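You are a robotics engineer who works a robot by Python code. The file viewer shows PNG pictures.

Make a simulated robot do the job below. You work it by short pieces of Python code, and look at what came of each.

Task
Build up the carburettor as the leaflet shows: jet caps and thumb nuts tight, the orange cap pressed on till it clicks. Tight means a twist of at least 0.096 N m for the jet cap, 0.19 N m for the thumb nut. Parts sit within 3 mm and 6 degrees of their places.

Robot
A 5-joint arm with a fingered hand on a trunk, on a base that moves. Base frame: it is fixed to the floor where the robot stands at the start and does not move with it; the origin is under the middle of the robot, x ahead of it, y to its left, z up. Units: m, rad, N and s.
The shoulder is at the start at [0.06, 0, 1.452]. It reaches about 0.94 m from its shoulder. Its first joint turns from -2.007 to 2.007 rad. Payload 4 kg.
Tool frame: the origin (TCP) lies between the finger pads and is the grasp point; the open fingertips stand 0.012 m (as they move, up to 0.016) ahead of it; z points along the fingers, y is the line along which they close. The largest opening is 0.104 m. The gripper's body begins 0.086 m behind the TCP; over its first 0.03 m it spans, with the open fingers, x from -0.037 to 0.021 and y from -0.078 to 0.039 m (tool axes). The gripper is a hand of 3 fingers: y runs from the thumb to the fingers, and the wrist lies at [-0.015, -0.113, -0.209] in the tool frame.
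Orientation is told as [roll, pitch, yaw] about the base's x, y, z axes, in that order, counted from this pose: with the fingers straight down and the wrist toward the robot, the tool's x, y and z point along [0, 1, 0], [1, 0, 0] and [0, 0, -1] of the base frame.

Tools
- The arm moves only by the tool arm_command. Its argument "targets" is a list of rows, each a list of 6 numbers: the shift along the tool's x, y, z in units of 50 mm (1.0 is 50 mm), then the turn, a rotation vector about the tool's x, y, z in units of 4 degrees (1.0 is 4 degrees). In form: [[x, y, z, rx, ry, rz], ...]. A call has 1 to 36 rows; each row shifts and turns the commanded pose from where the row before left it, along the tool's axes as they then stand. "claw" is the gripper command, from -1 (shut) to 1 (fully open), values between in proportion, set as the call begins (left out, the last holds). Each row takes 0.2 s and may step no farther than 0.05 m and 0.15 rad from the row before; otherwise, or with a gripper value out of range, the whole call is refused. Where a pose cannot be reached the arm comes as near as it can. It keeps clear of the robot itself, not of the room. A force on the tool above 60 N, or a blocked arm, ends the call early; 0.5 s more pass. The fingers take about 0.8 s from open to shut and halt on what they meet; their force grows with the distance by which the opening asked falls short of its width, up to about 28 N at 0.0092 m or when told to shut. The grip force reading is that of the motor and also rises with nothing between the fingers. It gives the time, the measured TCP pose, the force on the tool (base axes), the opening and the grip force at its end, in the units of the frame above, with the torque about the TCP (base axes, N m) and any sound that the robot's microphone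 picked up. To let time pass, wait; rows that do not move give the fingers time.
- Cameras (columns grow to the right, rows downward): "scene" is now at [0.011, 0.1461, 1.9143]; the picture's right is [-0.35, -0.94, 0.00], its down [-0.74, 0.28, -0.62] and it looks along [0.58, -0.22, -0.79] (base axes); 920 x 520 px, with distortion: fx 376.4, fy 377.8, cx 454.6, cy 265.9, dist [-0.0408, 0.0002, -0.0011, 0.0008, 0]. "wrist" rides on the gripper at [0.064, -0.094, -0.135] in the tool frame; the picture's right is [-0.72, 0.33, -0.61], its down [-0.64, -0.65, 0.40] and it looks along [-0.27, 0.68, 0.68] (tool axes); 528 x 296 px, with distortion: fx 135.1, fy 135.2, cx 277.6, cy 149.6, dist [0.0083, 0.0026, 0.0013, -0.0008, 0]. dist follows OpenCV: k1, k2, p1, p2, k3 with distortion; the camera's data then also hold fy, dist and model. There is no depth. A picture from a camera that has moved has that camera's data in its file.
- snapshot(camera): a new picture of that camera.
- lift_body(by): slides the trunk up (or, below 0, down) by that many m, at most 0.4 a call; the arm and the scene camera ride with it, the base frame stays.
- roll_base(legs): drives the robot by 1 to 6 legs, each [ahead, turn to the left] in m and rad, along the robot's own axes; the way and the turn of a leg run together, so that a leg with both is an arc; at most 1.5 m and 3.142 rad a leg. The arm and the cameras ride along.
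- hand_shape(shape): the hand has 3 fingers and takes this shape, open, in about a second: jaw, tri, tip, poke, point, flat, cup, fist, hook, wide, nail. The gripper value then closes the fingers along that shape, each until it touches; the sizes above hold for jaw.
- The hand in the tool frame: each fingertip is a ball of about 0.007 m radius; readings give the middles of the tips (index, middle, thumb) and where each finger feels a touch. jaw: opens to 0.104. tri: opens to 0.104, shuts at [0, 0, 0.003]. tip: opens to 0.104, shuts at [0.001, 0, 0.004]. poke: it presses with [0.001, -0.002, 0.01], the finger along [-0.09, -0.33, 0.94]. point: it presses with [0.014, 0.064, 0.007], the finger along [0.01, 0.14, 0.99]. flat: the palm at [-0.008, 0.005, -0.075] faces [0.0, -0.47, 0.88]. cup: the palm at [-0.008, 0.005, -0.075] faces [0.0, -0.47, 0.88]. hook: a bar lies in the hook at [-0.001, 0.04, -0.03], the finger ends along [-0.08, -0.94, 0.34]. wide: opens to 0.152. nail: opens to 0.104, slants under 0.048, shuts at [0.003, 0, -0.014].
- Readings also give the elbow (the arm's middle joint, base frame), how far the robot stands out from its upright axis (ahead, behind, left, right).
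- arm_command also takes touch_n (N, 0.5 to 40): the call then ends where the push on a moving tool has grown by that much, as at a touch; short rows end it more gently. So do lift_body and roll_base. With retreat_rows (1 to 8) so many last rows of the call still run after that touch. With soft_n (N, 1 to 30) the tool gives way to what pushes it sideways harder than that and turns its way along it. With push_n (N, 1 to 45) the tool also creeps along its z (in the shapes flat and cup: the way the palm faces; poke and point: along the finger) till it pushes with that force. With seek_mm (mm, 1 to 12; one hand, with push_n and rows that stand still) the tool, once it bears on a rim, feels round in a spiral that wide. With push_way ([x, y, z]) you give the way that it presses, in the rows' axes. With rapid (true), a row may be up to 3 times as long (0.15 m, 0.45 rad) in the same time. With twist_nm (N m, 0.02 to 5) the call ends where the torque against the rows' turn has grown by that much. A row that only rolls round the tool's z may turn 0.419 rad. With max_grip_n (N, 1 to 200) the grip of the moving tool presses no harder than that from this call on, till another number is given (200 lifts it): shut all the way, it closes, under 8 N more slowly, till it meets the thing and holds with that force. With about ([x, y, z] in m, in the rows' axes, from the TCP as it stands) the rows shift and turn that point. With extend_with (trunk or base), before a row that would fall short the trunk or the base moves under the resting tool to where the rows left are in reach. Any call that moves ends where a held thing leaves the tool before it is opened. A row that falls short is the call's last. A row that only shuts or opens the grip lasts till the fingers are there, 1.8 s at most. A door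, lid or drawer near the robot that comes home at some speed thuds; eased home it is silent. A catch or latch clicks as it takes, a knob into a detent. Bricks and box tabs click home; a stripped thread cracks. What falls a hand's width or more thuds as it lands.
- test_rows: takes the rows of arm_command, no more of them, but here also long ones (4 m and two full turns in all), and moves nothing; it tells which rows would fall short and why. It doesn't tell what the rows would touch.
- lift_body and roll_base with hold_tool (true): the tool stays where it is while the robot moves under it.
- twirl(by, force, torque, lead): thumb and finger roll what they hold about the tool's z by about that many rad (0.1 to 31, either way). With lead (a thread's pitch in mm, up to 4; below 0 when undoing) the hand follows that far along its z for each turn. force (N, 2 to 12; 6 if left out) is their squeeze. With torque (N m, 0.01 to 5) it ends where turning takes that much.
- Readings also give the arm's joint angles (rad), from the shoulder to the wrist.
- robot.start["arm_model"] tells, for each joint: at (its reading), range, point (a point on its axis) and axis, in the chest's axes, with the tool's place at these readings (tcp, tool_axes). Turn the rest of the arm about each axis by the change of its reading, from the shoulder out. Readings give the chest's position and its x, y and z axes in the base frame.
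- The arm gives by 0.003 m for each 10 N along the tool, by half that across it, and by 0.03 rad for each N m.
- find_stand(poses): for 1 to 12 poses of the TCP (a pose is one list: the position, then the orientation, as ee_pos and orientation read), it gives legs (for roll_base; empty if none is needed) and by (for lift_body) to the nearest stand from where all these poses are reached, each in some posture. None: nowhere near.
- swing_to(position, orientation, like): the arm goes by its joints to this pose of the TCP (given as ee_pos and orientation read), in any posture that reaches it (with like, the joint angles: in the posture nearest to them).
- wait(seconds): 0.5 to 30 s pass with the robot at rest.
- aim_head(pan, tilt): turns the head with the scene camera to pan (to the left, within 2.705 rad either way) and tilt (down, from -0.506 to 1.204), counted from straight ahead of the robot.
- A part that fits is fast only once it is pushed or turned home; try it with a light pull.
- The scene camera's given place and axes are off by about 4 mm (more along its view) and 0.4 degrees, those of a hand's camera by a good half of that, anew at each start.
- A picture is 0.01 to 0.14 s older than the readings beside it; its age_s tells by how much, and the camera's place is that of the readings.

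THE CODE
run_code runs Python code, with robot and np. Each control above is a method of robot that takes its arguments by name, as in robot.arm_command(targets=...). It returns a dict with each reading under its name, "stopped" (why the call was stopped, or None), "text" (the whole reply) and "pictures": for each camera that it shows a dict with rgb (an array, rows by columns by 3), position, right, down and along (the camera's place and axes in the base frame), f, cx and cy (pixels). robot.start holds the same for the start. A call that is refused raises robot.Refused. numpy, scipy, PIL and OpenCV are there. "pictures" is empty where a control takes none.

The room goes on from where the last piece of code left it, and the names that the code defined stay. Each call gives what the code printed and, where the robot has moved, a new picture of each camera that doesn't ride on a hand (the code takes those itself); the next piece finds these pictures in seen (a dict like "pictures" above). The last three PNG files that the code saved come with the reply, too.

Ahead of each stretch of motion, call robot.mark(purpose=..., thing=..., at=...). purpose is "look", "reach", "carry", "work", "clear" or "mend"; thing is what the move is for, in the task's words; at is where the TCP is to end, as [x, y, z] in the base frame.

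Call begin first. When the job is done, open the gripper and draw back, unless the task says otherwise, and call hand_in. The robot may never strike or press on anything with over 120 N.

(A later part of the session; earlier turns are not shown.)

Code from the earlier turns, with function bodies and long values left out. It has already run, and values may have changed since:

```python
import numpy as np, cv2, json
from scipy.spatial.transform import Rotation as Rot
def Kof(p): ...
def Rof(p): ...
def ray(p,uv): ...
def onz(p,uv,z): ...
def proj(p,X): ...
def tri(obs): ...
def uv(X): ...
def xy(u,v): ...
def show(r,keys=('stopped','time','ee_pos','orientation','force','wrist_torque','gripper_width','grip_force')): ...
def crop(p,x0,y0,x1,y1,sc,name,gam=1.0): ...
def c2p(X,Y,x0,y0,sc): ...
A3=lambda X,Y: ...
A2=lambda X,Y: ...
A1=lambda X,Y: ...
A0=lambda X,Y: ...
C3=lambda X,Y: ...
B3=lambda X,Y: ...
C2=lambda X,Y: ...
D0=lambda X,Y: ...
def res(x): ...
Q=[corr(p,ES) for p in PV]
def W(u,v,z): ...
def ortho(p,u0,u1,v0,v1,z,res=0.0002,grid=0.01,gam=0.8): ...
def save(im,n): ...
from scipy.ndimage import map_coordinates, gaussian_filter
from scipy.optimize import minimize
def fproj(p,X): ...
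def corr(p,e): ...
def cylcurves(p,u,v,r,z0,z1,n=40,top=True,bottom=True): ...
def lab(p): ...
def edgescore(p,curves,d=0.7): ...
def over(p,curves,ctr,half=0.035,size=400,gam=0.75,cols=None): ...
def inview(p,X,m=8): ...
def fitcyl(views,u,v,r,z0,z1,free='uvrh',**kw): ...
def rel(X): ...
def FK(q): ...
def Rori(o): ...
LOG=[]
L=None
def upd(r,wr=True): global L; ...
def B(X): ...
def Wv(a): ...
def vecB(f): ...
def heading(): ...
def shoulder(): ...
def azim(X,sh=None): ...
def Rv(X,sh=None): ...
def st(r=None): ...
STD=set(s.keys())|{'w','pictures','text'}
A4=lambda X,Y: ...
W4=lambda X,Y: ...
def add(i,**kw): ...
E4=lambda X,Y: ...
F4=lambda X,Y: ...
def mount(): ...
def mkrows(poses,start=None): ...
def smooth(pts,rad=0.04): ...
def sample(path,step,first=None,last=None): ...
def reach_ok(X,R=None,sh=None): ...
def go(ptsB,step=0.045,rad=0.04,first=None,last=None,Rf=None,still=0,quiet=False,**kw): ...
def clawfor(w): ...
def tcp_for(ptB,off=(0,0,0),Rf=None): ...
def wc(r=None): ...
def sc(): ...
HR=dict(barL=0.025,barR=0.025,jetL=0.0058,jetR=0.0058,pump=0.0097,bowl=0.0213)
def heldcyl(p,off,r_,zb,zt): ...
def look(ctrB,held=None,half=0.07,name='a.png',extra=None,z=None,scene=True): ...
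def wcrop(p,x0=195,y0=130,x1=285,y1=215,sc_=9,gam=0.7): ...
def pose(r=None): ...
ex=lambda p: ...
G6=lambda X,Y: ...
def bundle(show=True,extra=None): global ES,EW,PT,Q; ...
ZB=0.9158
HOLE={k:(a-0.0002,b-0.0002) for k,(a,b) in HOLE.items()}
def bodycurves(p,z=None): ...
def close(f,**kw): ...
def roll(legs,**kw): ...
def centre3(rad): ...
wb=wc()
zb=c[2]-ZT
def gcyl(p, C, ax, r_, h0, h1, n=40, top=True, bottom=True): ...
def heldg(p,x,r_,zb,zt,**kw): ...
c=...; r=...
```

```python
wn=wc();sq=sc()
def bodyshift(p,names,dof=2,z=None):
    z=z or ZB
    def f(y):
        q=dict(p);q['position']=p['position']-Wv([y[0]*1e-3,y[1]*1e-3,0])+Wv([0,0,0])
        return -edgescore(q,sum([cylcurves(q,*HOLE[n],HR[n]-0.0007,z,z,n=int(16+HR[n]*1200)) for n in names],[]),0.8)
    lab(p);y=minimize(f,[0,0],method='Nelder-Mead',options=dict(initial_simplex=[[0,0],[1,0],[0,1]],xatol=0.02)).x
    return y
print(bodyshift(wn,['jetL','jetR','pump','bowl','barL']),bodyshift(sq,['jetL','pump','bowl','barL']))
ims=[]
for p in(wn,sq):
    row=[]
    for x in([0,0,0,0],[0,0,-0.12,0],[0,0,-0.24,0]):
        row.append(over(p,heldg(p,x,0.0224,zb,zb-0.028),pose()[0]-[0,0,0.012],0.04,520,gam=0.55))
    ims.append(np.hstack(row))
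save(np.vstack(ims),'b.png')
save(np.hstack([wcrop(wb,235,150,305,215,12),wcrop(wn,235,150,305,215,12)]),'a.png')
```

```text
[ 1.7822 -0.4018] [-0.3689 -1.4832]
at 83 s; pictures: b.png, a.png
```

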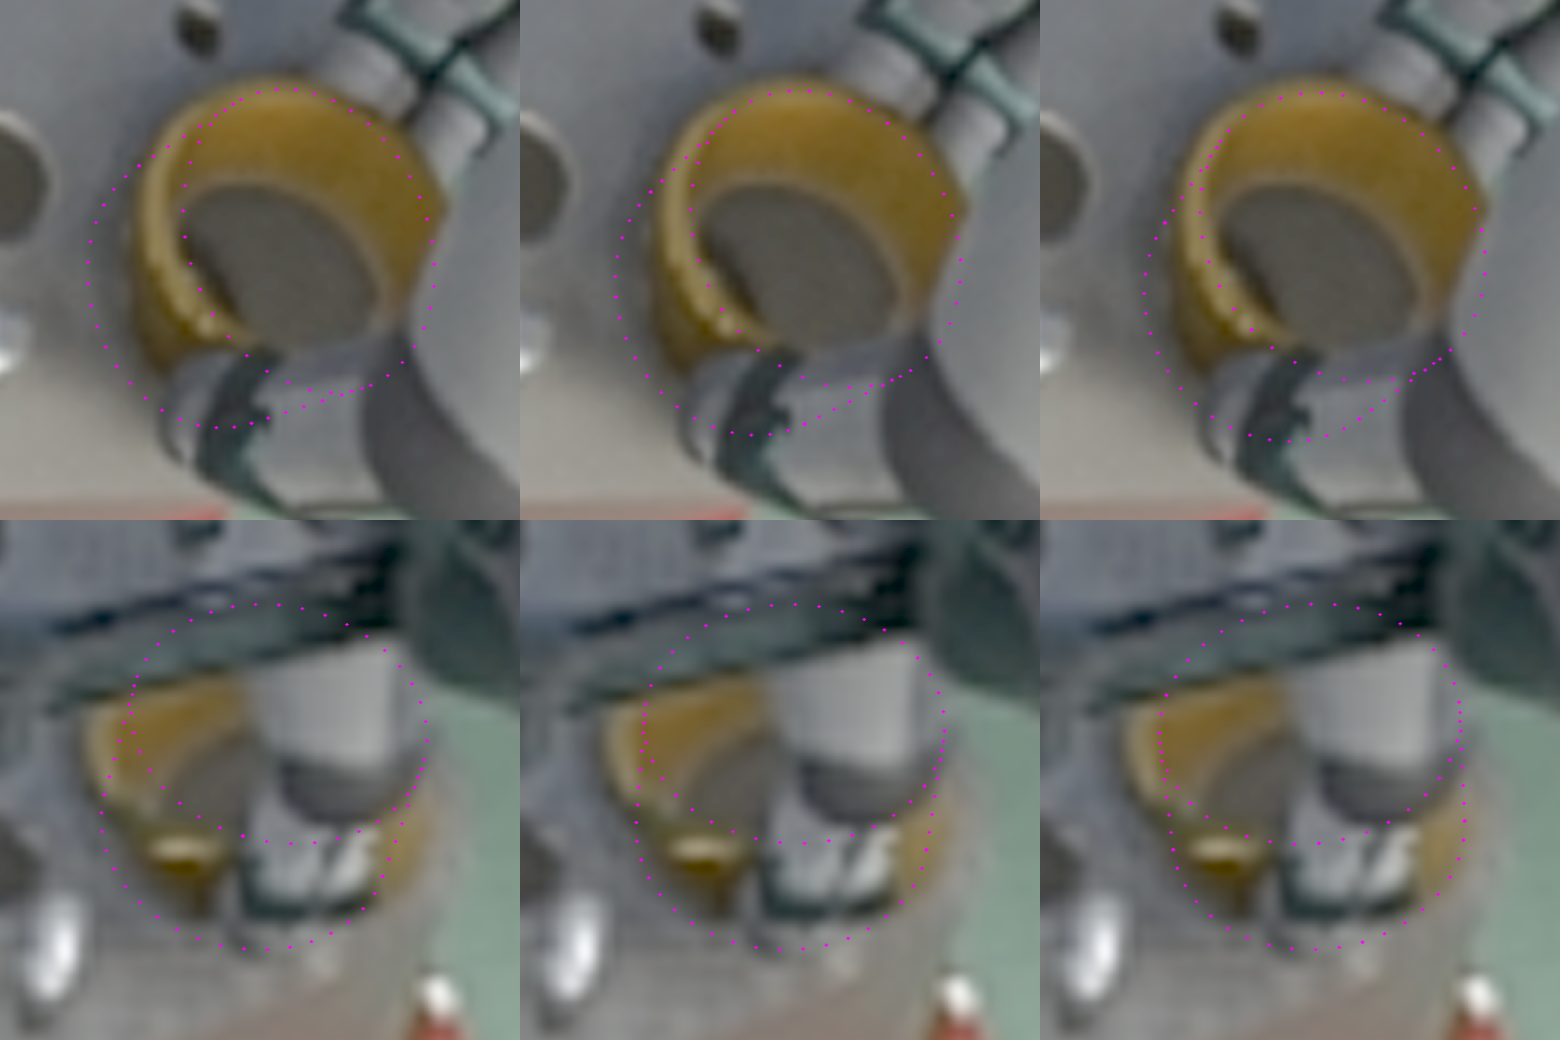

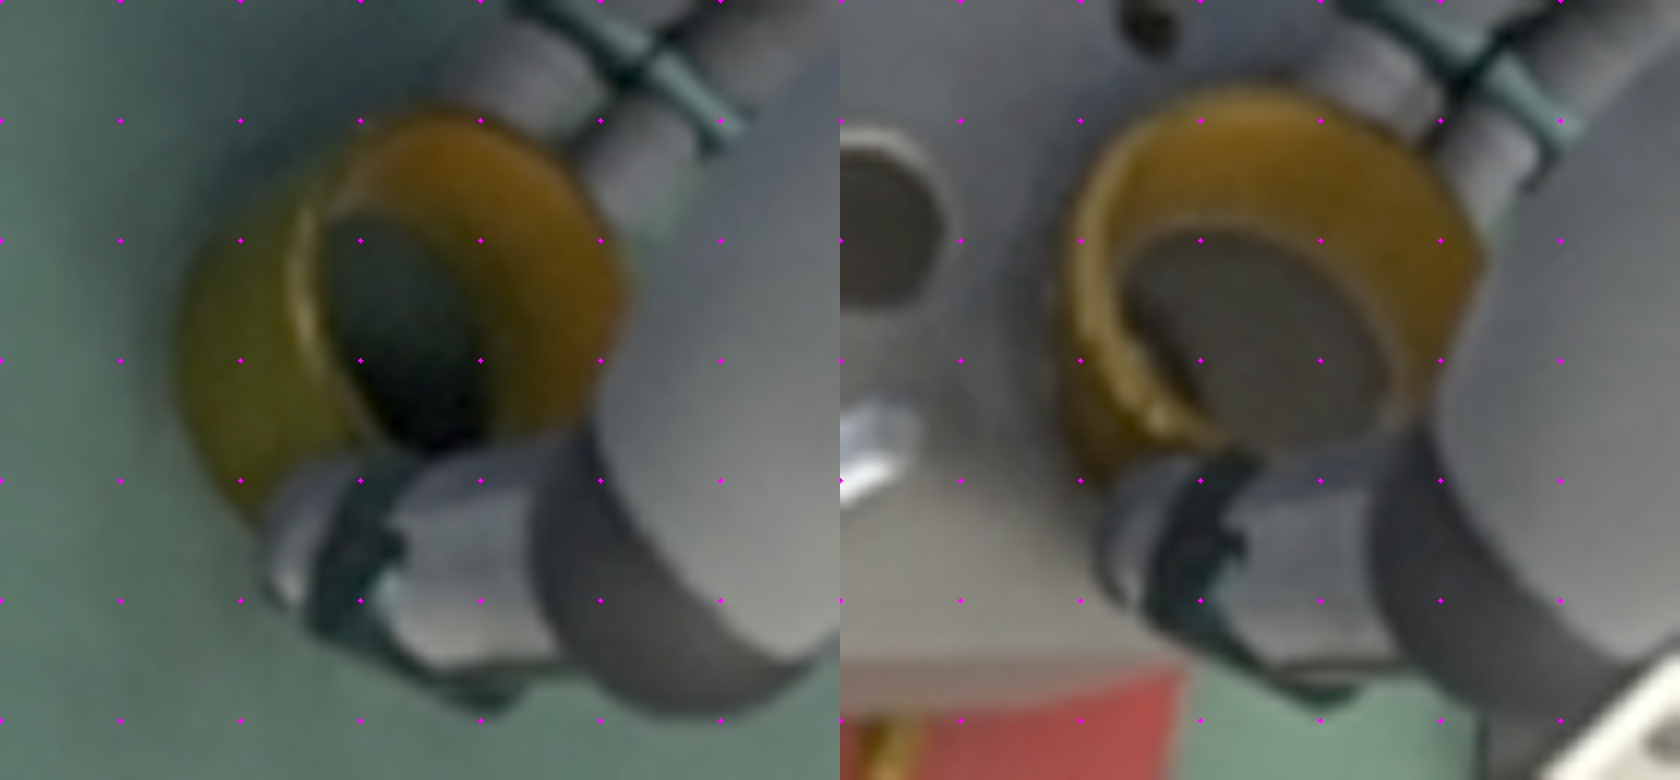

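```python
ALLW=[]
def upd(r,wr=True):
    global L
    L=r
    w=r['pictures'].get('wrist') or robot.snapshot(camera='wrist')['pictures']['wrist']
    r['w']=w;ALLW.append(r)
    LOG.append((np.array(r['ee_pos']),np.array(r['orientation']),np.array(w['position']),Rof(w),r['joint angles']))
    return r
STD|={"joints allow a turn about the tool's z of"}
robot.mark(purpose='mend',thing='second brass venturi ring',at=W(0.638,0.156,0.941).tolist())
off=(-0.0024,0.0003,0)
c=B(pose()[0]);g=tcp_for([0.640,0.156,0.9405],off);g0=tcp_for([0.640,0.156,0.948],(-0.0104,0.0003,0))
go([[c[0],c[1],0.955],[g0[0],g0[1],0.955],g0],step=0.012,rad=0.006)
ims=[];wn=wc();sq=sc()
for p in(wn,sq):
    ims.append(np.hstack([over(p,heldg(p,x,0.0224,zb,zb-0.028),pose()[0]-[0,0,0.012],0.04,520,gam=0.55) for x in([-0.001,0,-0.2,0],[-0.001,0,-0.35,0],[0.001,0,-0.35,0])]))
save(np.vstack(ims),'b.png')
```

```text
t=84.5 tcp=[629.5 156.5 946.2] ori=[0.001, -0.003, 0.109] F=[ 0.3  0.4 -1.3] T=[0.01, 0.0, 0.04] w=0.0404 g=13.4 stop=None {'touch': [[0.0059, 0.0239, 0.0041], [-0.0095, 0.0221, 0.0041], [0.001, -0.0231, 0.0022]]}
   rows 6 err mm [ 0.1 -0.9 -1.6] tips [[0.0063, 0.0283, 0.0039], [-0.0115, 0.0267, 0.0044], [0.0, -0.0281, 0.0034]]
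at 84 s; pictures: scene, b.png
```

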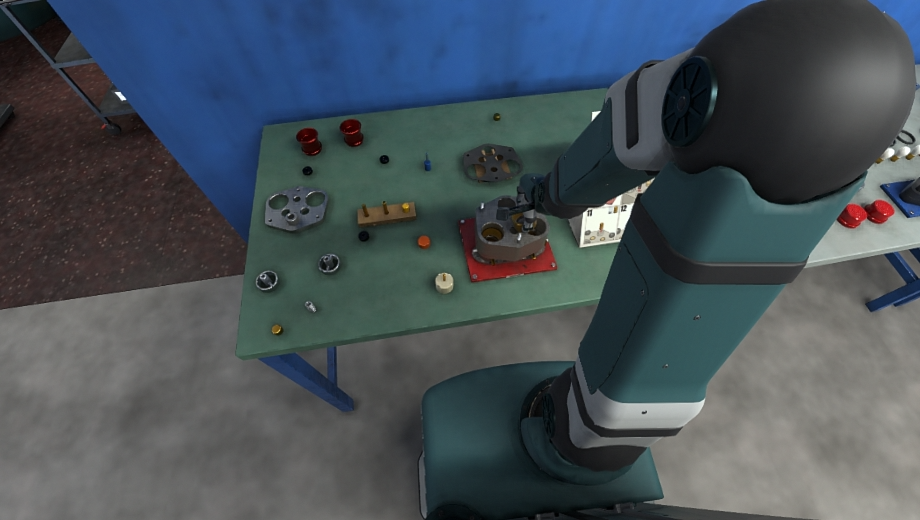

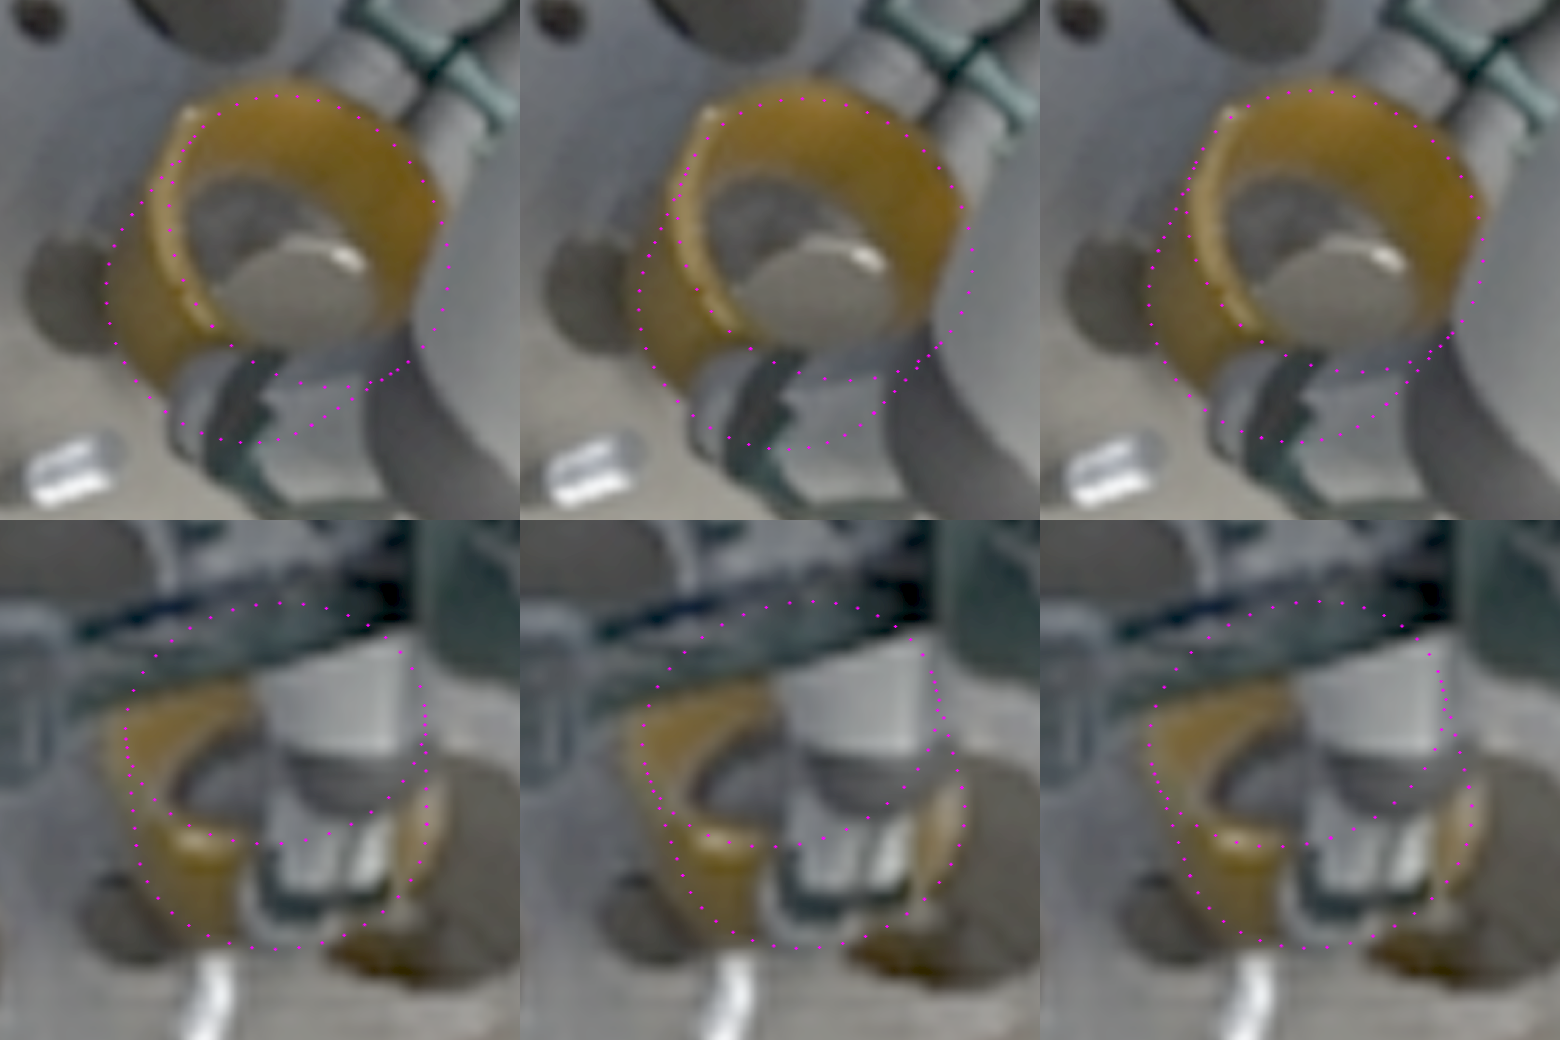

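```python
c=B(pose()[0]);g=tcp_for([0.639,0.156,0.9385],(0.0,0.0003,0))
go([[c[0]+0.0005,c[1],0.9445],[(c[0]+g[0])/2+0.0005,(c[1]+g[1])/2,0.9420],g],step=0.003,rad=0.002,max_grip_n=7)
ims=[];wn=wc();sq=sc()
for p in(wn,sq):
    ims.append(np.hstack([over(p,heldg(p,x,0.0224,0.0226,0.0226-0.028),pose()[0]-[0,0,0.012],0.04,520,gam=0.55) for x in([0,0,0,0],[0,0,-0.1,0])]))
save(np.vstack(ims),'b.png')
```

```text
t=86.0 tcp=[638.2 157.4 940.2] ori=[0.002, -0.004, 0.089] F=[-1.3 -0.1  3.8] T=[0.04, 0.0, 0.02] w=0.0409 g=6.8 stop=None {'touch': [[0.0048, 0.0247, 0.0044], [-0.0086, 0.0219, 0.0038], [-0.0005, -0.0232, 0.0029]]}
   rows 6 err mm [-0.8  1.2  1.8] tips [[0.0057, 0.0283, 0.0032], [-0.0115, 0.0267, 0.0044], [-0.0002, -0.0289, 0.0029]]
at 86 s; pictures: scene, b.png
```

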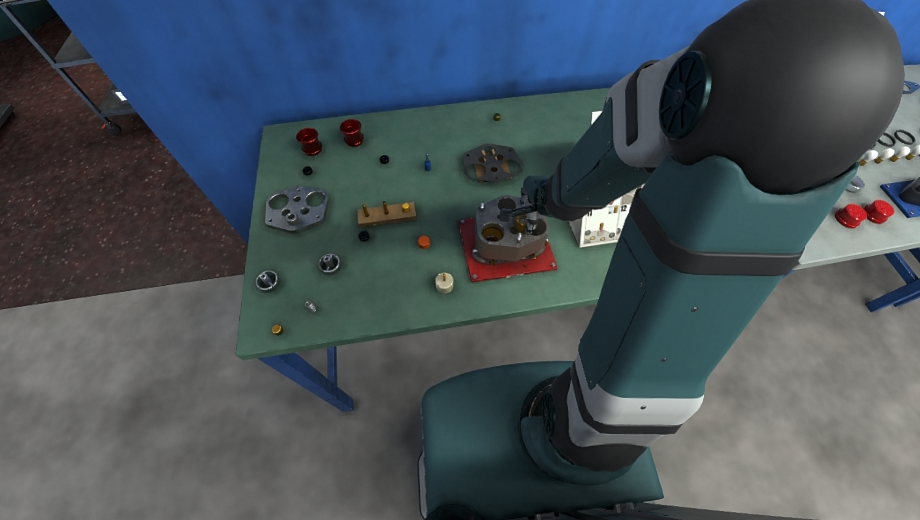

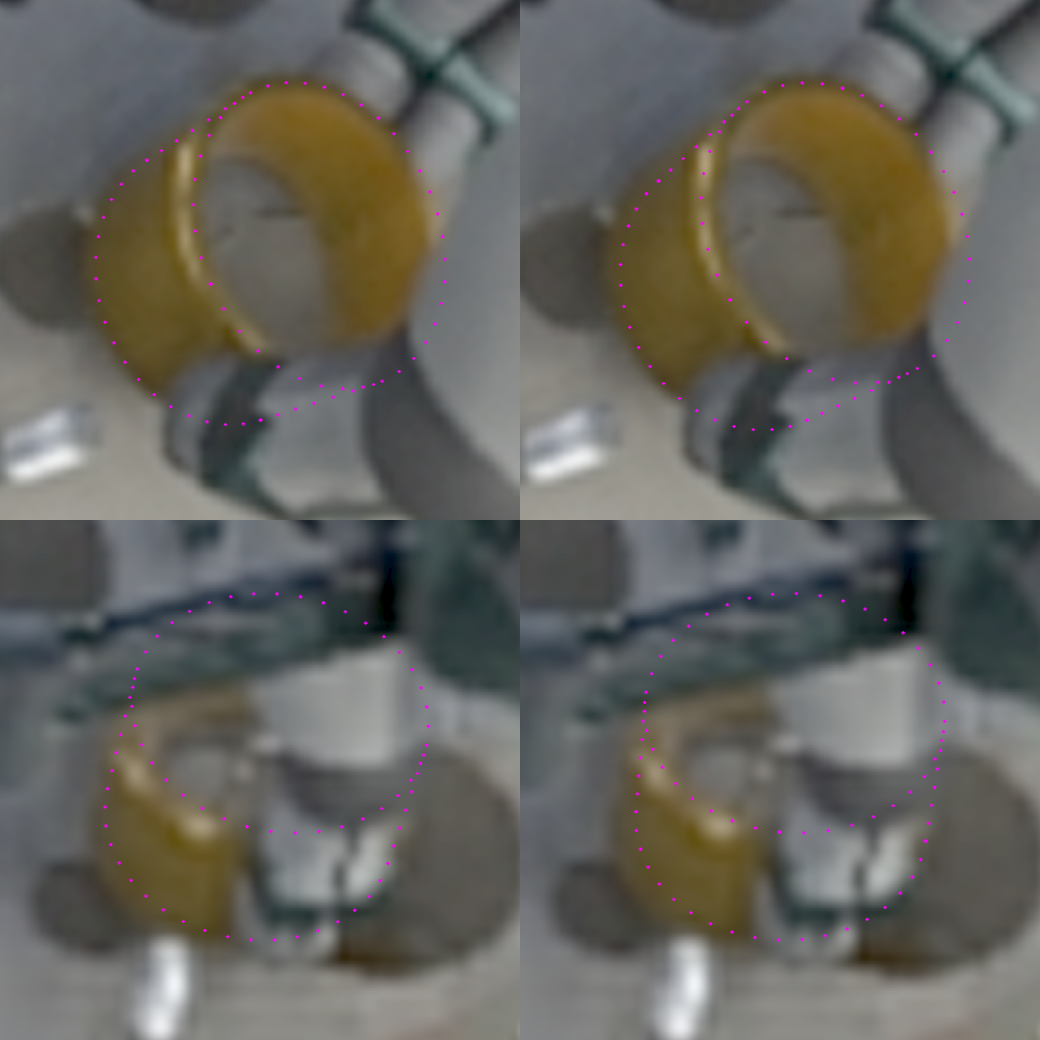

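```python
BC=np.array([0.6107,0.1508])   # between the barrels
LOC=dict(barL=(-.046,0),barR=(.046,0),jetL=(-.024,.036),jetR=(.024,.036),pump=(0,-.004),bowl=(0,.065),studL=(-.058,.058),studR=(.058,.058),studF=(0,-.034))
print({k:np.round((np.array(HOLE[k])-BC-LOC[k])*1000,1).tolist() for k in LOC})
def hull(rb,rs,rw,n=150):
    cs=[(LOC['barL'],rb),(LOC['barR'],rb),(LOC['studL'],rs),(LOC['studR'],rs),(LOC['studF'],rs),(LOC['bowl'],rw)]
    a=np.linspace(0,2*np.pi,721);D=np.c_[np.cos(a),np.sin(a)]
    sup=np.array([D@np.array(c)+r_ for c,r_ in cs]);k=sup.argmax(0)
    pts=np.array([np.array(cs[i][0])+cs[i][1]*d for i,d in zip(k,D)])
    d=np.r_[0,np.cumsum(np.linalg.norm(np.diff(pts,axis=0),axis=1))];t=np.linspace(0,d[-1],n)
    return np.c_[np.interp(t,d,pts[:,0]),np.interp(t,d,pts[:,1])]
GM=dict(rb=0.0315,rs=0.0125,rw=0.026,bar=0.0248,jet=0.0055,pump=0.0093,bowl=0.0208,ch=0.0015,dz=0.002)
def bodymodel(p,d=(0,0,0),G=None,skip=(),outline=True,yaw=0):
    G=G or GM;cu=uv(p['position']);out=[];Rz=np.array([[np.cos(yaw),-np.sin(yaw)],[np.sin(yaw),np.cos(yaw)]])
    for n in('barL','barR','jetL','jetR','pump','bowl'):
        if n in skip: continue
        c=BC+Rz@LOC[n]+d[:2];r_=G[n.rstrip('LR')];a0=np.arctan2(*(cu-c)[::-1]);m=int(8+r_*600)
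        a=np.linspace(a0-1.1,a0+1.1,m);out.append(W(c[0]+r_*np.cos(a),c[1]+r_*np.sin(a),ZB+d[2]))
        a=a+np.pi;ri=r_-G['ch'];out.append(W(c[0]+ri*np.cos(a),c[1]+ri*np.sin(a),ZB+d[2]-G['dz']))
    if outline:
        h=hull(G['rb'],G['rs'],G['rw'])@Rz.T+BC+d[:2];out.append(W(h[:,0],h[:,1],ZB+d[2]))
    return out
def NM(f,n,st_=0.5,y0=None):
    y=np.zeros(n) if y0 is None else np.array(y0,float)
    return minimize(f,y,method='Nelder-Mead',options=dict(initial_simplex=np.vstack([y,y+st_*np.eye(n)]),xatol=0.01,fatol=1e-5,maxiter=4000,maxfev=4000)).x
keys=list(GM)
def f(y):
    G={k:GM[k]+y[i]*1e-3 for i,k in enumerate(keys)}
    return -sum(edgescore(Q[i],bodymodel(Q[i],y[9:12]*1e-3,G,yaw=y[12]*0.01),0.6) for i in(2,3))
y=NM(f,13);y=NM(f,13,0.3,y);print(y);GM={k:GM[k]+y[i]*1e-3 for i,k in enumerate(keys)};print(GM)
save(np.hstack([over(Q[i],bodymodel(Q[i],y[9:12]*1e-3,yaw=y[12]*0.01),W(0.61,0.17,ZB),0.085,850) for i in(3,2)]),'a.png')
def bshift(p,skip=(),**kw):
    y=NM(lambda y:-edgescore(p,bodymodel(p,np.r_[y*1e-3,0],skip=skip,**kw),1.0),2,1.0)
    return NM(lambda y:-edgescore(p,bodymodel(p,np.r_[y*1e-3,0],skip=skip,**kw),0.6),2,0.3,y)
for i in range(7): print(i,bshift(Q[i]))
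print(bshift(wn),bshift(sq))
```

```text
{'barL': [-0.0, -0.1], 'barR': [0.0, 0.0], 'jetL': [-0.0, -0.2], 'jetR': [-0.1, 0.0], 'pump': [0.0, -0.1], 'bowl': [0.1, -0.3], 'studL': [0.1, -0.4], 'studR': [0.0, -0.2], 'studF': [-0.1, -0.3]}
[ 0.4795  0.4913  1.8488  0.2    -0.2559  0.2121 -0.4873  0.7618 -2.7682  0.0705 -0.4082 -0.3885  0.1101]
{'rb': np.float64(0.031979469431515244), 'rs': np.float64(0.012991322227321316), 'rw': np.float64(0.027848770501099917), 'bar': np.float64(0.025000000505942657), 'jet': np.float64(0.005244087239064824), 'pump': np.float64(0.009512101890674269), 'bowl': np.float64(0.020312710574574202), 'ch': np.float64(0.0022617592093592434), 'dz': np.float64(-0.0007682349526568562)}
0 [ 0.3284 -0.5745]
1 [-0.5009 -0.2581]
2 [ 0.294  -0.6066]
3 [-0.017  -0.7708]
4 [-0.1109 -0.5911]
5 [0.8307 0.2186]
6 [1.0134 0.2476]
[0.7261 0.8441] [ 0.0377 -0.318 ]
at 86 s; pictures: a.png
```

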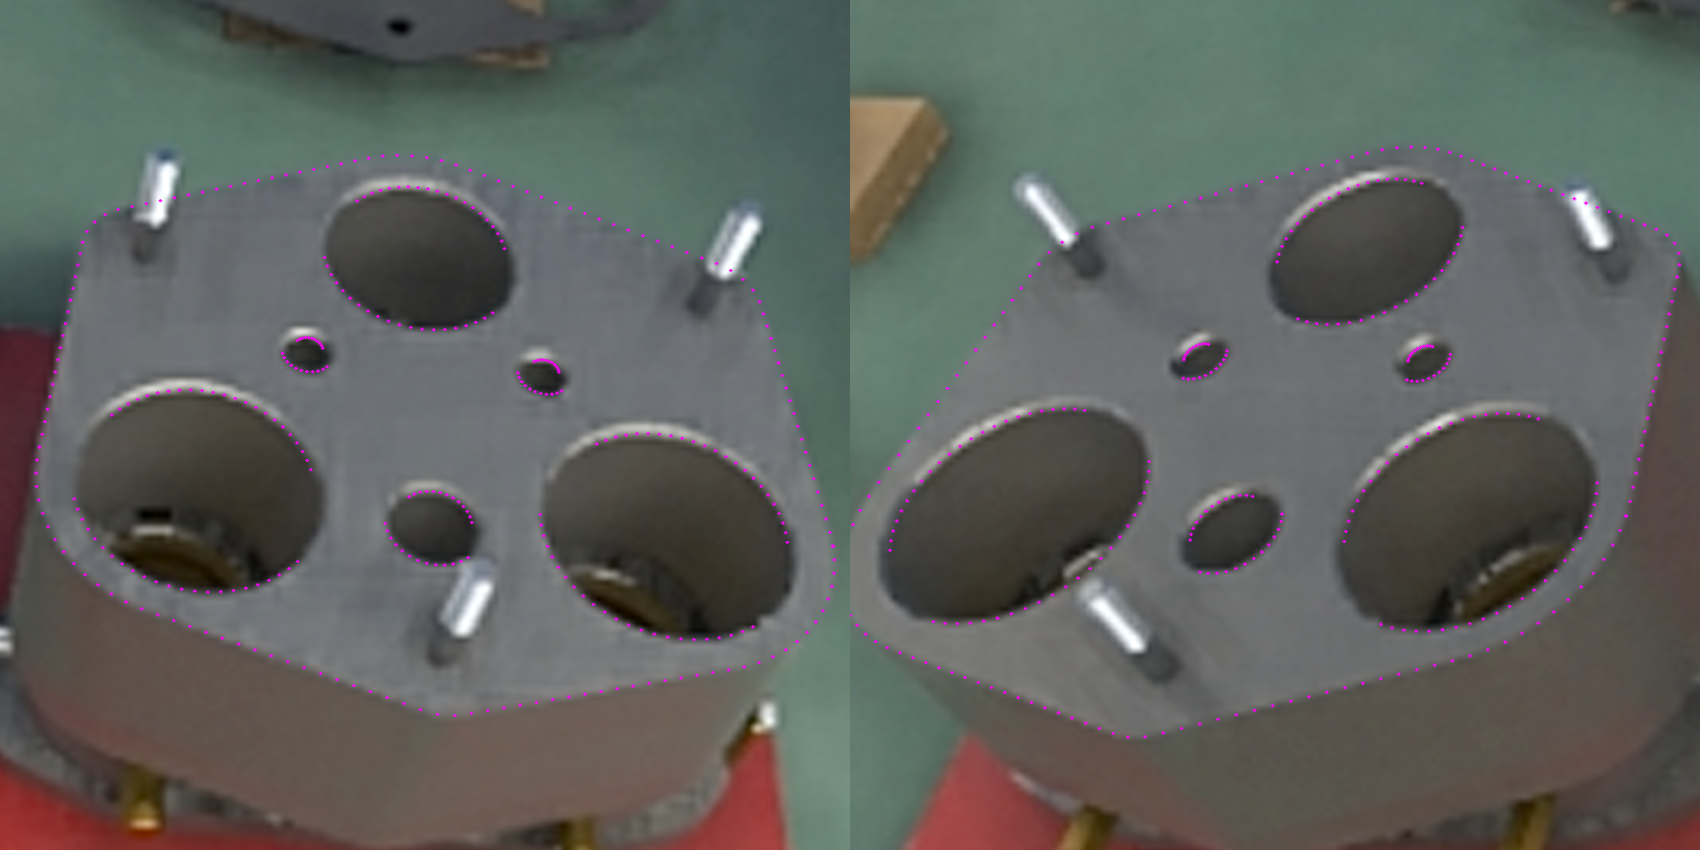

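```python
close(26)
wn=wc();sq=sc();ims=[]
c=B(pose()[0])
for p in(wn,sq):
    d=bshift(p,skip=('barR','jetR'))
    x=fitcyl([p],c[0]-0.001,c[1],0.0225,ZB,ZB+0.028,free='uv');print(d,np.round(x*1000,1),'ring rel to body',np.round(x[:2]*1000-d,1))
    ims.append(over(p,bodymodel(p,np.r_[d*1e-3,0])+cylcurves(p,*x),W(0.635,0.155,ZB+0.01),0.05,850,gam=0.6))
save(np.hstack(ims),'a.png')
```

```text
t=86.6 tcp=[639.1 156.9 939.4] ori=[0.002, -0.004, 0.089] F=[-1.2 -0.6  2.7] T=[0.01, -0.02, 0.0] w=0.0388 g=25.7 stop=None {'mean force': [-0.74, 1.39, 3.19], 'touch': [[0.006, 0.0241, 0.0044], [-0.0098, 0.0219, 0.0041], [-0.0005, -0.0227, 0.0026]]}
   tips [[0.0066, 0.0276, 0.0041], [-0.0112, 0.0261, 0.0036], [-0.0004, -0.0269, 0.0035]] [638.7 156.9 939.2]
[0.2751 1.0174] [637.7 159.6  22.5 915.8 943.8] ring rel to body [637.4 158.6]
[-0.0889 -0.3626] [638.2 155.5  22.5 915.8 943.8] ring rel to body [638.3 155.8]
at 87 s; pictures: scene, a.png
```

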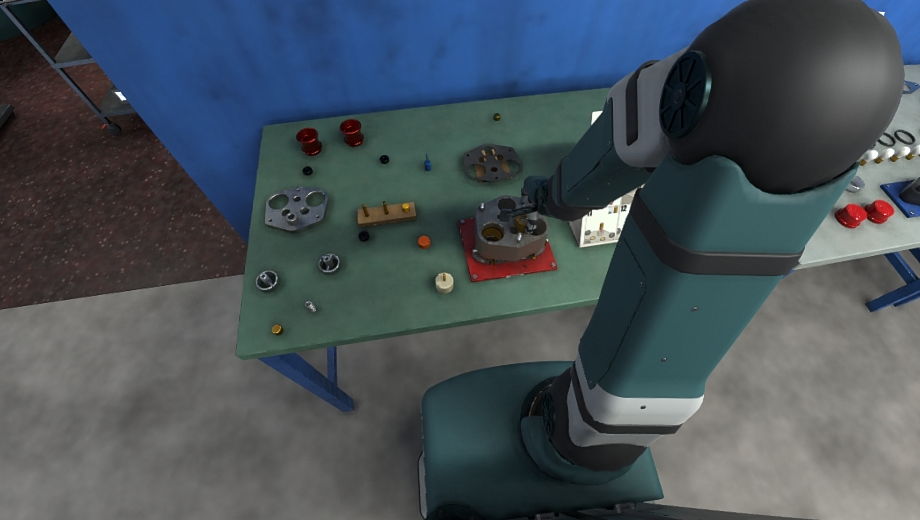

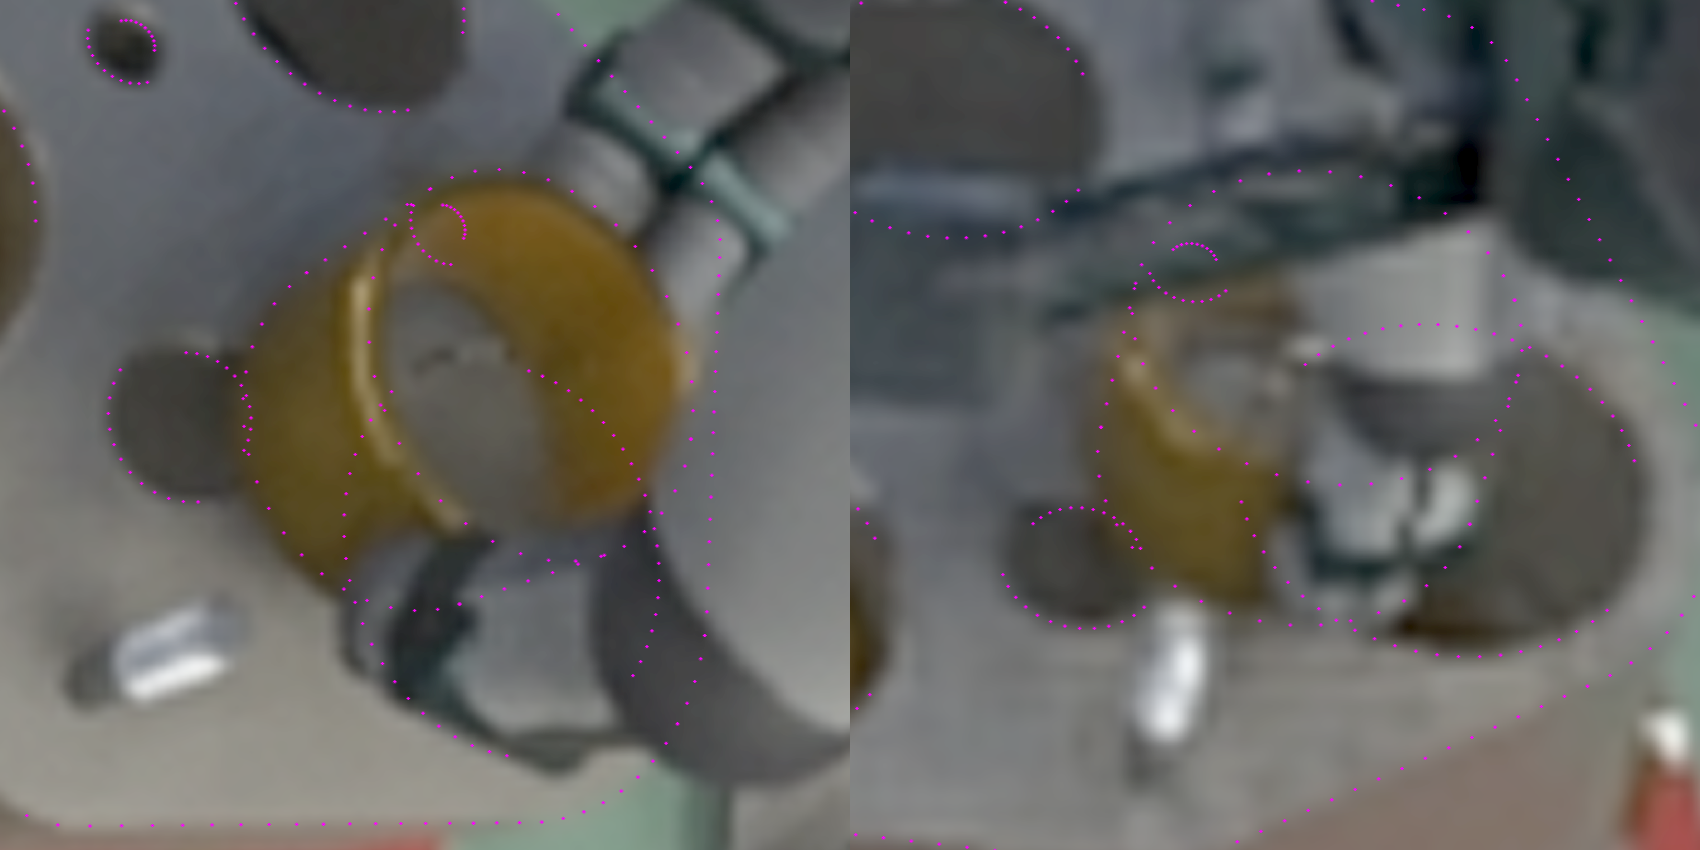

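```python
def silh(p,curves,n=60):
    q=np.vstack([fproj(p,c) for c in curves]).astype(np.float32);h=cv2.convexHull(q)[:,0].astype(float);h=np.vstack([h,h[:1]])
    d=np.r_[0,np.cumsum(np.linalg.norm(np.diff(h,axis=0),axis=1))];t=np.linspace(0,d[-1],n,endpoint=False)
    s_=np.c_[np.interp(t,d,h[:,0]),np.interp(t,d,h[:,1])];tg=np.roll(s_,-1,0)-np.roll(s_,1,0);nn=np.c_[tg[:,1],-tg[:,0]];nn/=np.linalg.norm(nn,axis=1)[:,None]
    if ((s_-s_.mean(0))*nn).sum()<0: nn=-nn
    return s_,nn
def colscore(p,curves,wv,d=0.8):
    F=lab(p)@np.array(wv,np.float32);s_,nn=silh(p,curves);a=s_-d*nn;b=s_+d*nn
    g=map_coordinates(F,[a[:,1],a[:,0]],order=1)-map_coordinates(F,[b[:,1],b[:,0]],order=1)
    return np.mean(np.maximum(g,0))
ims=[]
for p in(wn,sq):
    d=bshift(p,skip=('barR','jetR'))
    y=NM(lambda y:-colscore(p,cylcurves(p,0.637+y[0]*1e-3,0.157+y[1]*1e-3,0.0226,ZB,ZB+0.028),[0,0,1]),2,0.7)
    x=[0.637+y[0]*1e-3,0.157+y[1]*1e-3,0.0226,ZB,ZB+0.028];print(d,np.round(np.array(x[:2])*1000-d,1))
    ims.append(over(p,cylcurves(p,*x),W(0.635,0.155,ZB+0.01),0.04,850,gam=0.6))
save(np.hstack(ims),'a.png')
```

```text
[0.2751 1.0174] [636.9 157.4]
[-0.0889 -0.3626] [636.9 156.2]
at 87 s; pictures: a.png
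```

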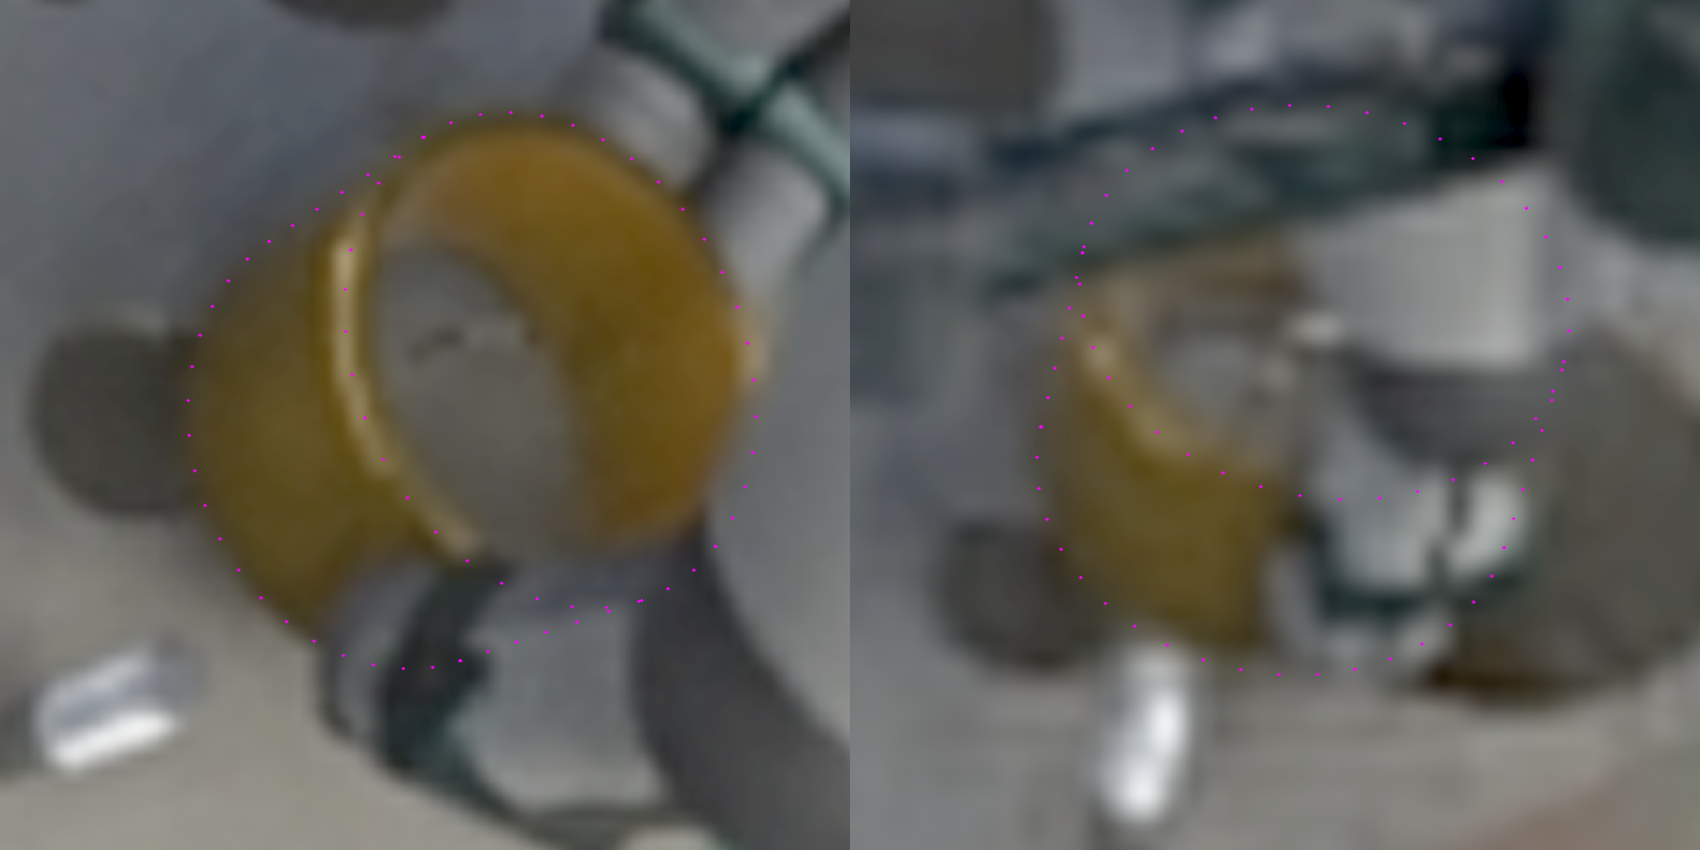

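```python
robot.mark(purpose='carry',thing='second brass venturi ring',at=W(0.6585,0.1507,0.930).tolist())
c=B(pose()[0]);z_on=c[2]
t=np.array([c[0]+0.0198,c[1]-0.0063])
go([[c[0],c[1],z_on+0.005],[t[0],t[1],z_on+0.005],[t[0],t[1],z_on+0.003]],step=0.01,rad=0.003)
def ringfit(r_,h,zbot,guess,wv=(0,0,1),skip=(),name='a.png',half=0.04):
    ims=[];out=[]
    for p in(wc(),sc()):
        d=bshift(p,skip=skip)
        y=NM(lambda y:-colscore(p,cylcurves(p,guess[0]+y[0]*1e-3,guess[1]+y[1]*1e-3,r_,zbot,zbot+h),wv),2,0.7)
        x=[guess[0]+y[0]*1e-3,guess[1]+y[1]*1e-3,r_,zbot,zbot+h];out.append(np.array(x[:2])-d*1e-3);print('bodyshift',d,'part rel',np.round(out[-1]*1000,1))
        ims.append(over(p,cylcurves(p,*x)+bodymodel(p,np.r_[d*1e-3,0]),W(guess[0],guess[1],zbot+h/2),half,850,gam=0.6))
    save(np.hstack(ims),name);return out
c=B(pose()[0]);ringfit(0.0226,0.028,ZB+c[2]-z_on,HOLE['barR'],skip=('barR',))
```

```text
t=88.5 tcp=[658.5 150.3 940.8] ori=[-0.001, 0.006, 0.04] F=[ 0.2 -0.1 -1.5] T=[-0.02, 0.04, 0.03] w=0.0374 g=26.2 stop=None {'touch': [[0.0061, 0.024, 0.0035], [-0.0084, 0.0217, 0.0047], [0.0003, -0.0231, 0.003]]}
   rows 5 err mm [ 0.1 -0.8 -2. ] tips [[0.0066, 0.0276, 0.0041], [-0.0112, 0.0261, 0.0036], [-0.0004, -0.0269, 0.0035]]
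bodyshift [ 0.547  -0.3562] part rel [655.3 150. ]
bodyshift [ 0.1264 -0.7238] part rel [653.9 143.8]
at 89 s; pictures: scene, a.png
```

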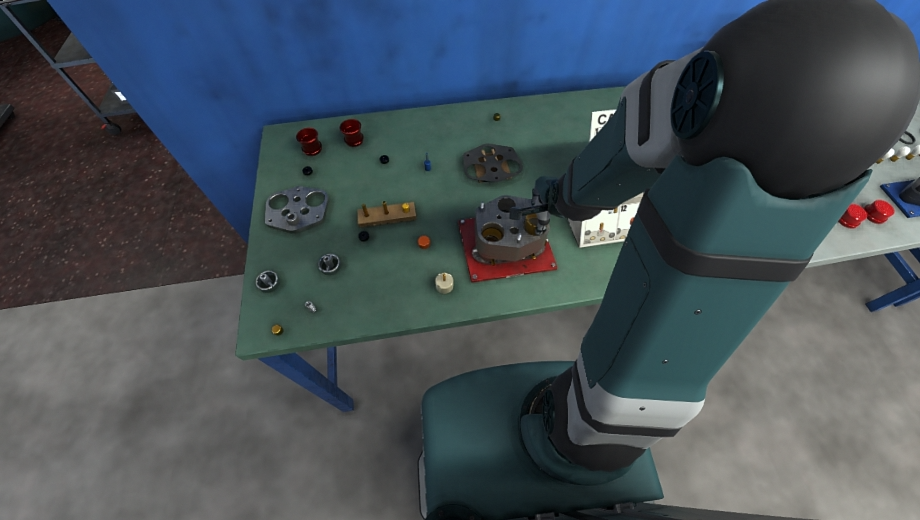

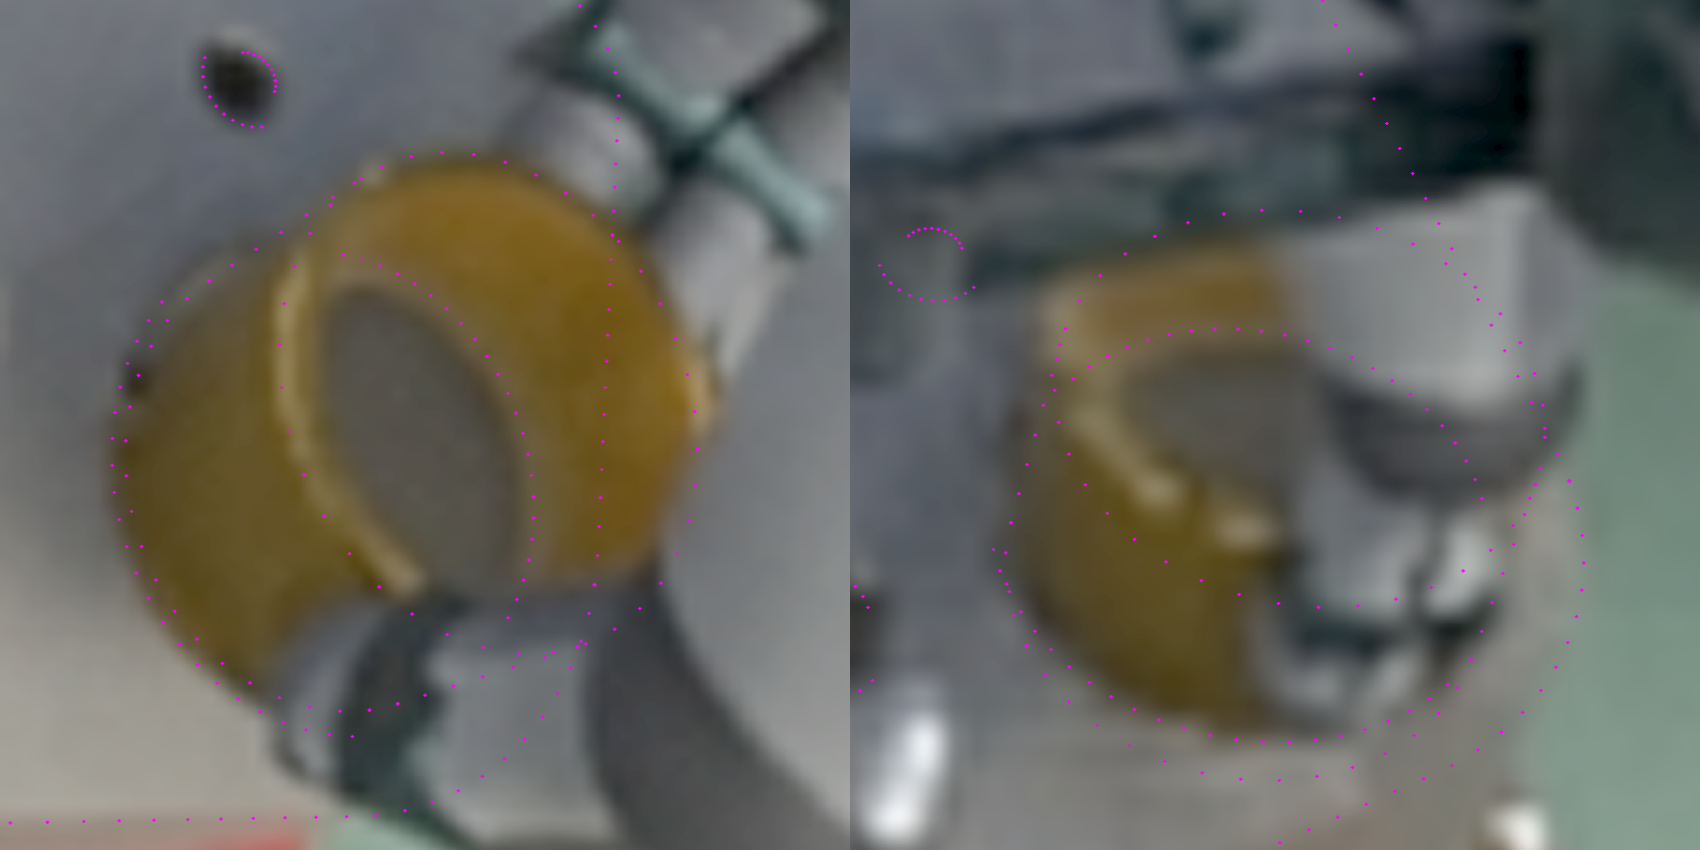

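```python
wA=wn;wB=wc()
XA=W(0.6372,0.1584,ZB);Xc=Rof(wA).T@(XA-wA['position']);XB=Rof(wB)@Xc+wB['position'];d=bshift(wB,skip=('barR',))
print(B(XB),B(XB)[:2]*1000-d)
save(np.hstack([wcrop(wA,235,150,305,215,12),wcrop(wB,235,150,305,215,12)]),'a.png')
```

```text
[0.6576 0.1506 0.9164] [657.0468 150.9586]
at 89 s; pictures: a.png
```

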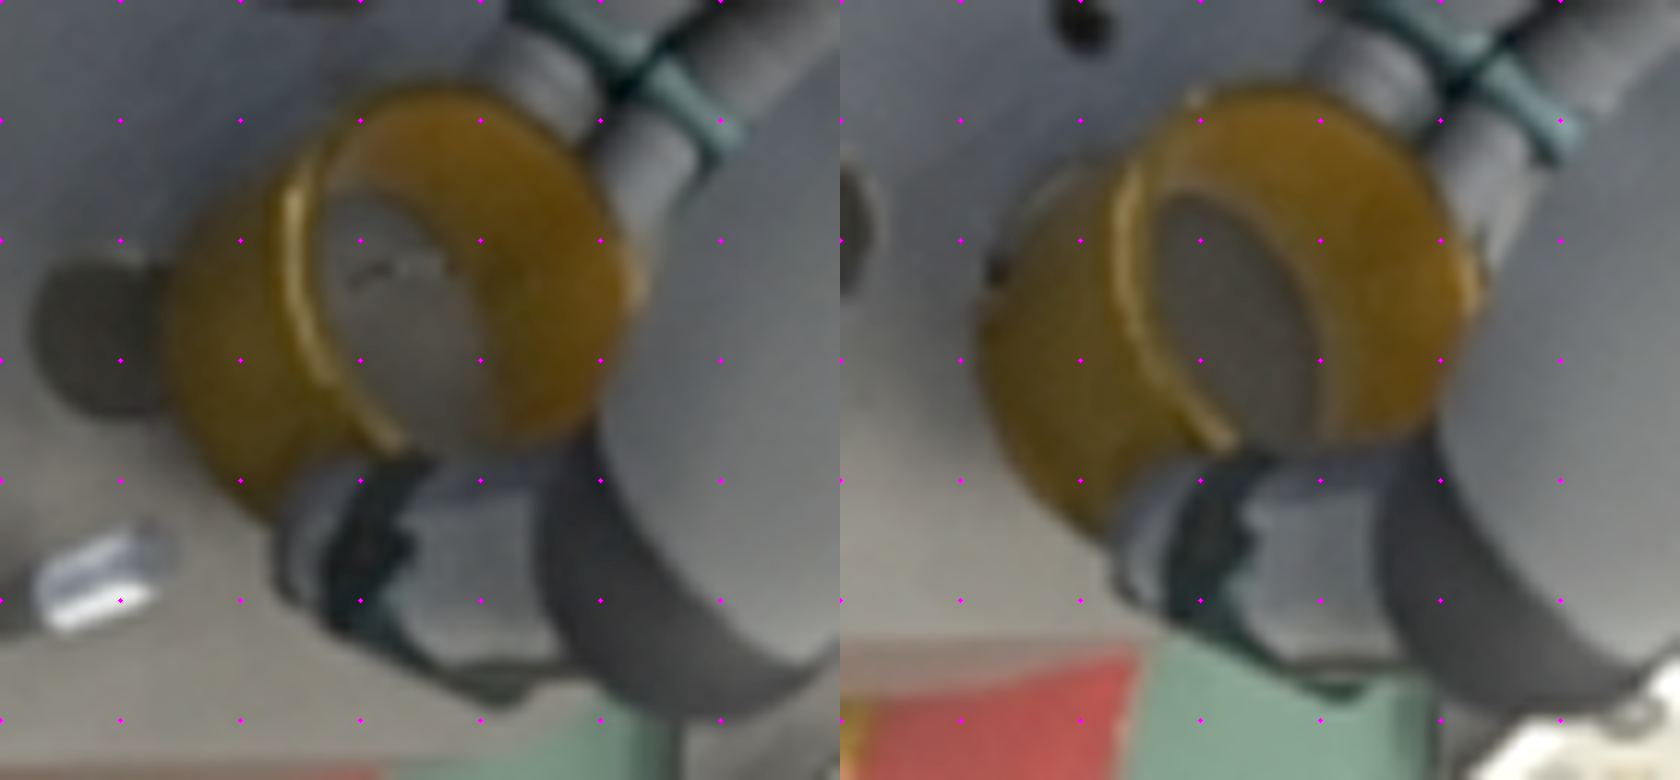

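```python
def down(dz,step=0.004,du=0,dv=0,**kw):
    X,R=pose();n=max(1,int(np.ceil(abs(dz)/step-1e-6)))
    rows=[]
    if du or dv:
        X2=X+Wv([du,dv,0])-Wv([0,0,0]);dyaw=azim(X2)-azim(X)
        rows=mkrows([(X2,Rot.from_euler('z',dyaw).as_matrix()@R)],(X,R))
    rows+=[np.r_[R.T@[0,0,-dz/n]/0.05,0,0,0].tolist()]*n+[[0]*6]*kw.pop('still',0)
    r=upd(robot.arm_command(targets=rows,**kw));st();print('   pose',np.round(B(pose()[0])*1000,1),'tips',r['fingertips']);return r
r=down(0.0100,0.003,touch_n=5)
```

```text
t=89.8 tcp=[658.8 150.  937.2] ori=[-0.001, 0.006, 0.04] F=[-0.3 -0.8  0.7] T=[0.01, -0.01, -0.02] w=0.0374 g=25.8 stop=stopped in row 4: the force on the tool changed by as much as was asked; the commanded pose now lies on the row's line, as far along as the tool got {'touch': [[0.0056, 0.0236, 0.0037], [-0.0089, 0.0222, 0.0044], [0.0012, -0.0229, 0.0026]], 'stopped in row 4': "the force on the tool changed by as much as was asked; the commanded pose now lies on the row's line, as far along as the tool got"}
   pose [658.5 150.3 937.3] tips [[0.0071, 0.0285, 0.0048], [-0.0112, 0.0261, 0.0036], [-0.0004, -0.0269, 0.0035]]
at 90 s; pictures: scene
```

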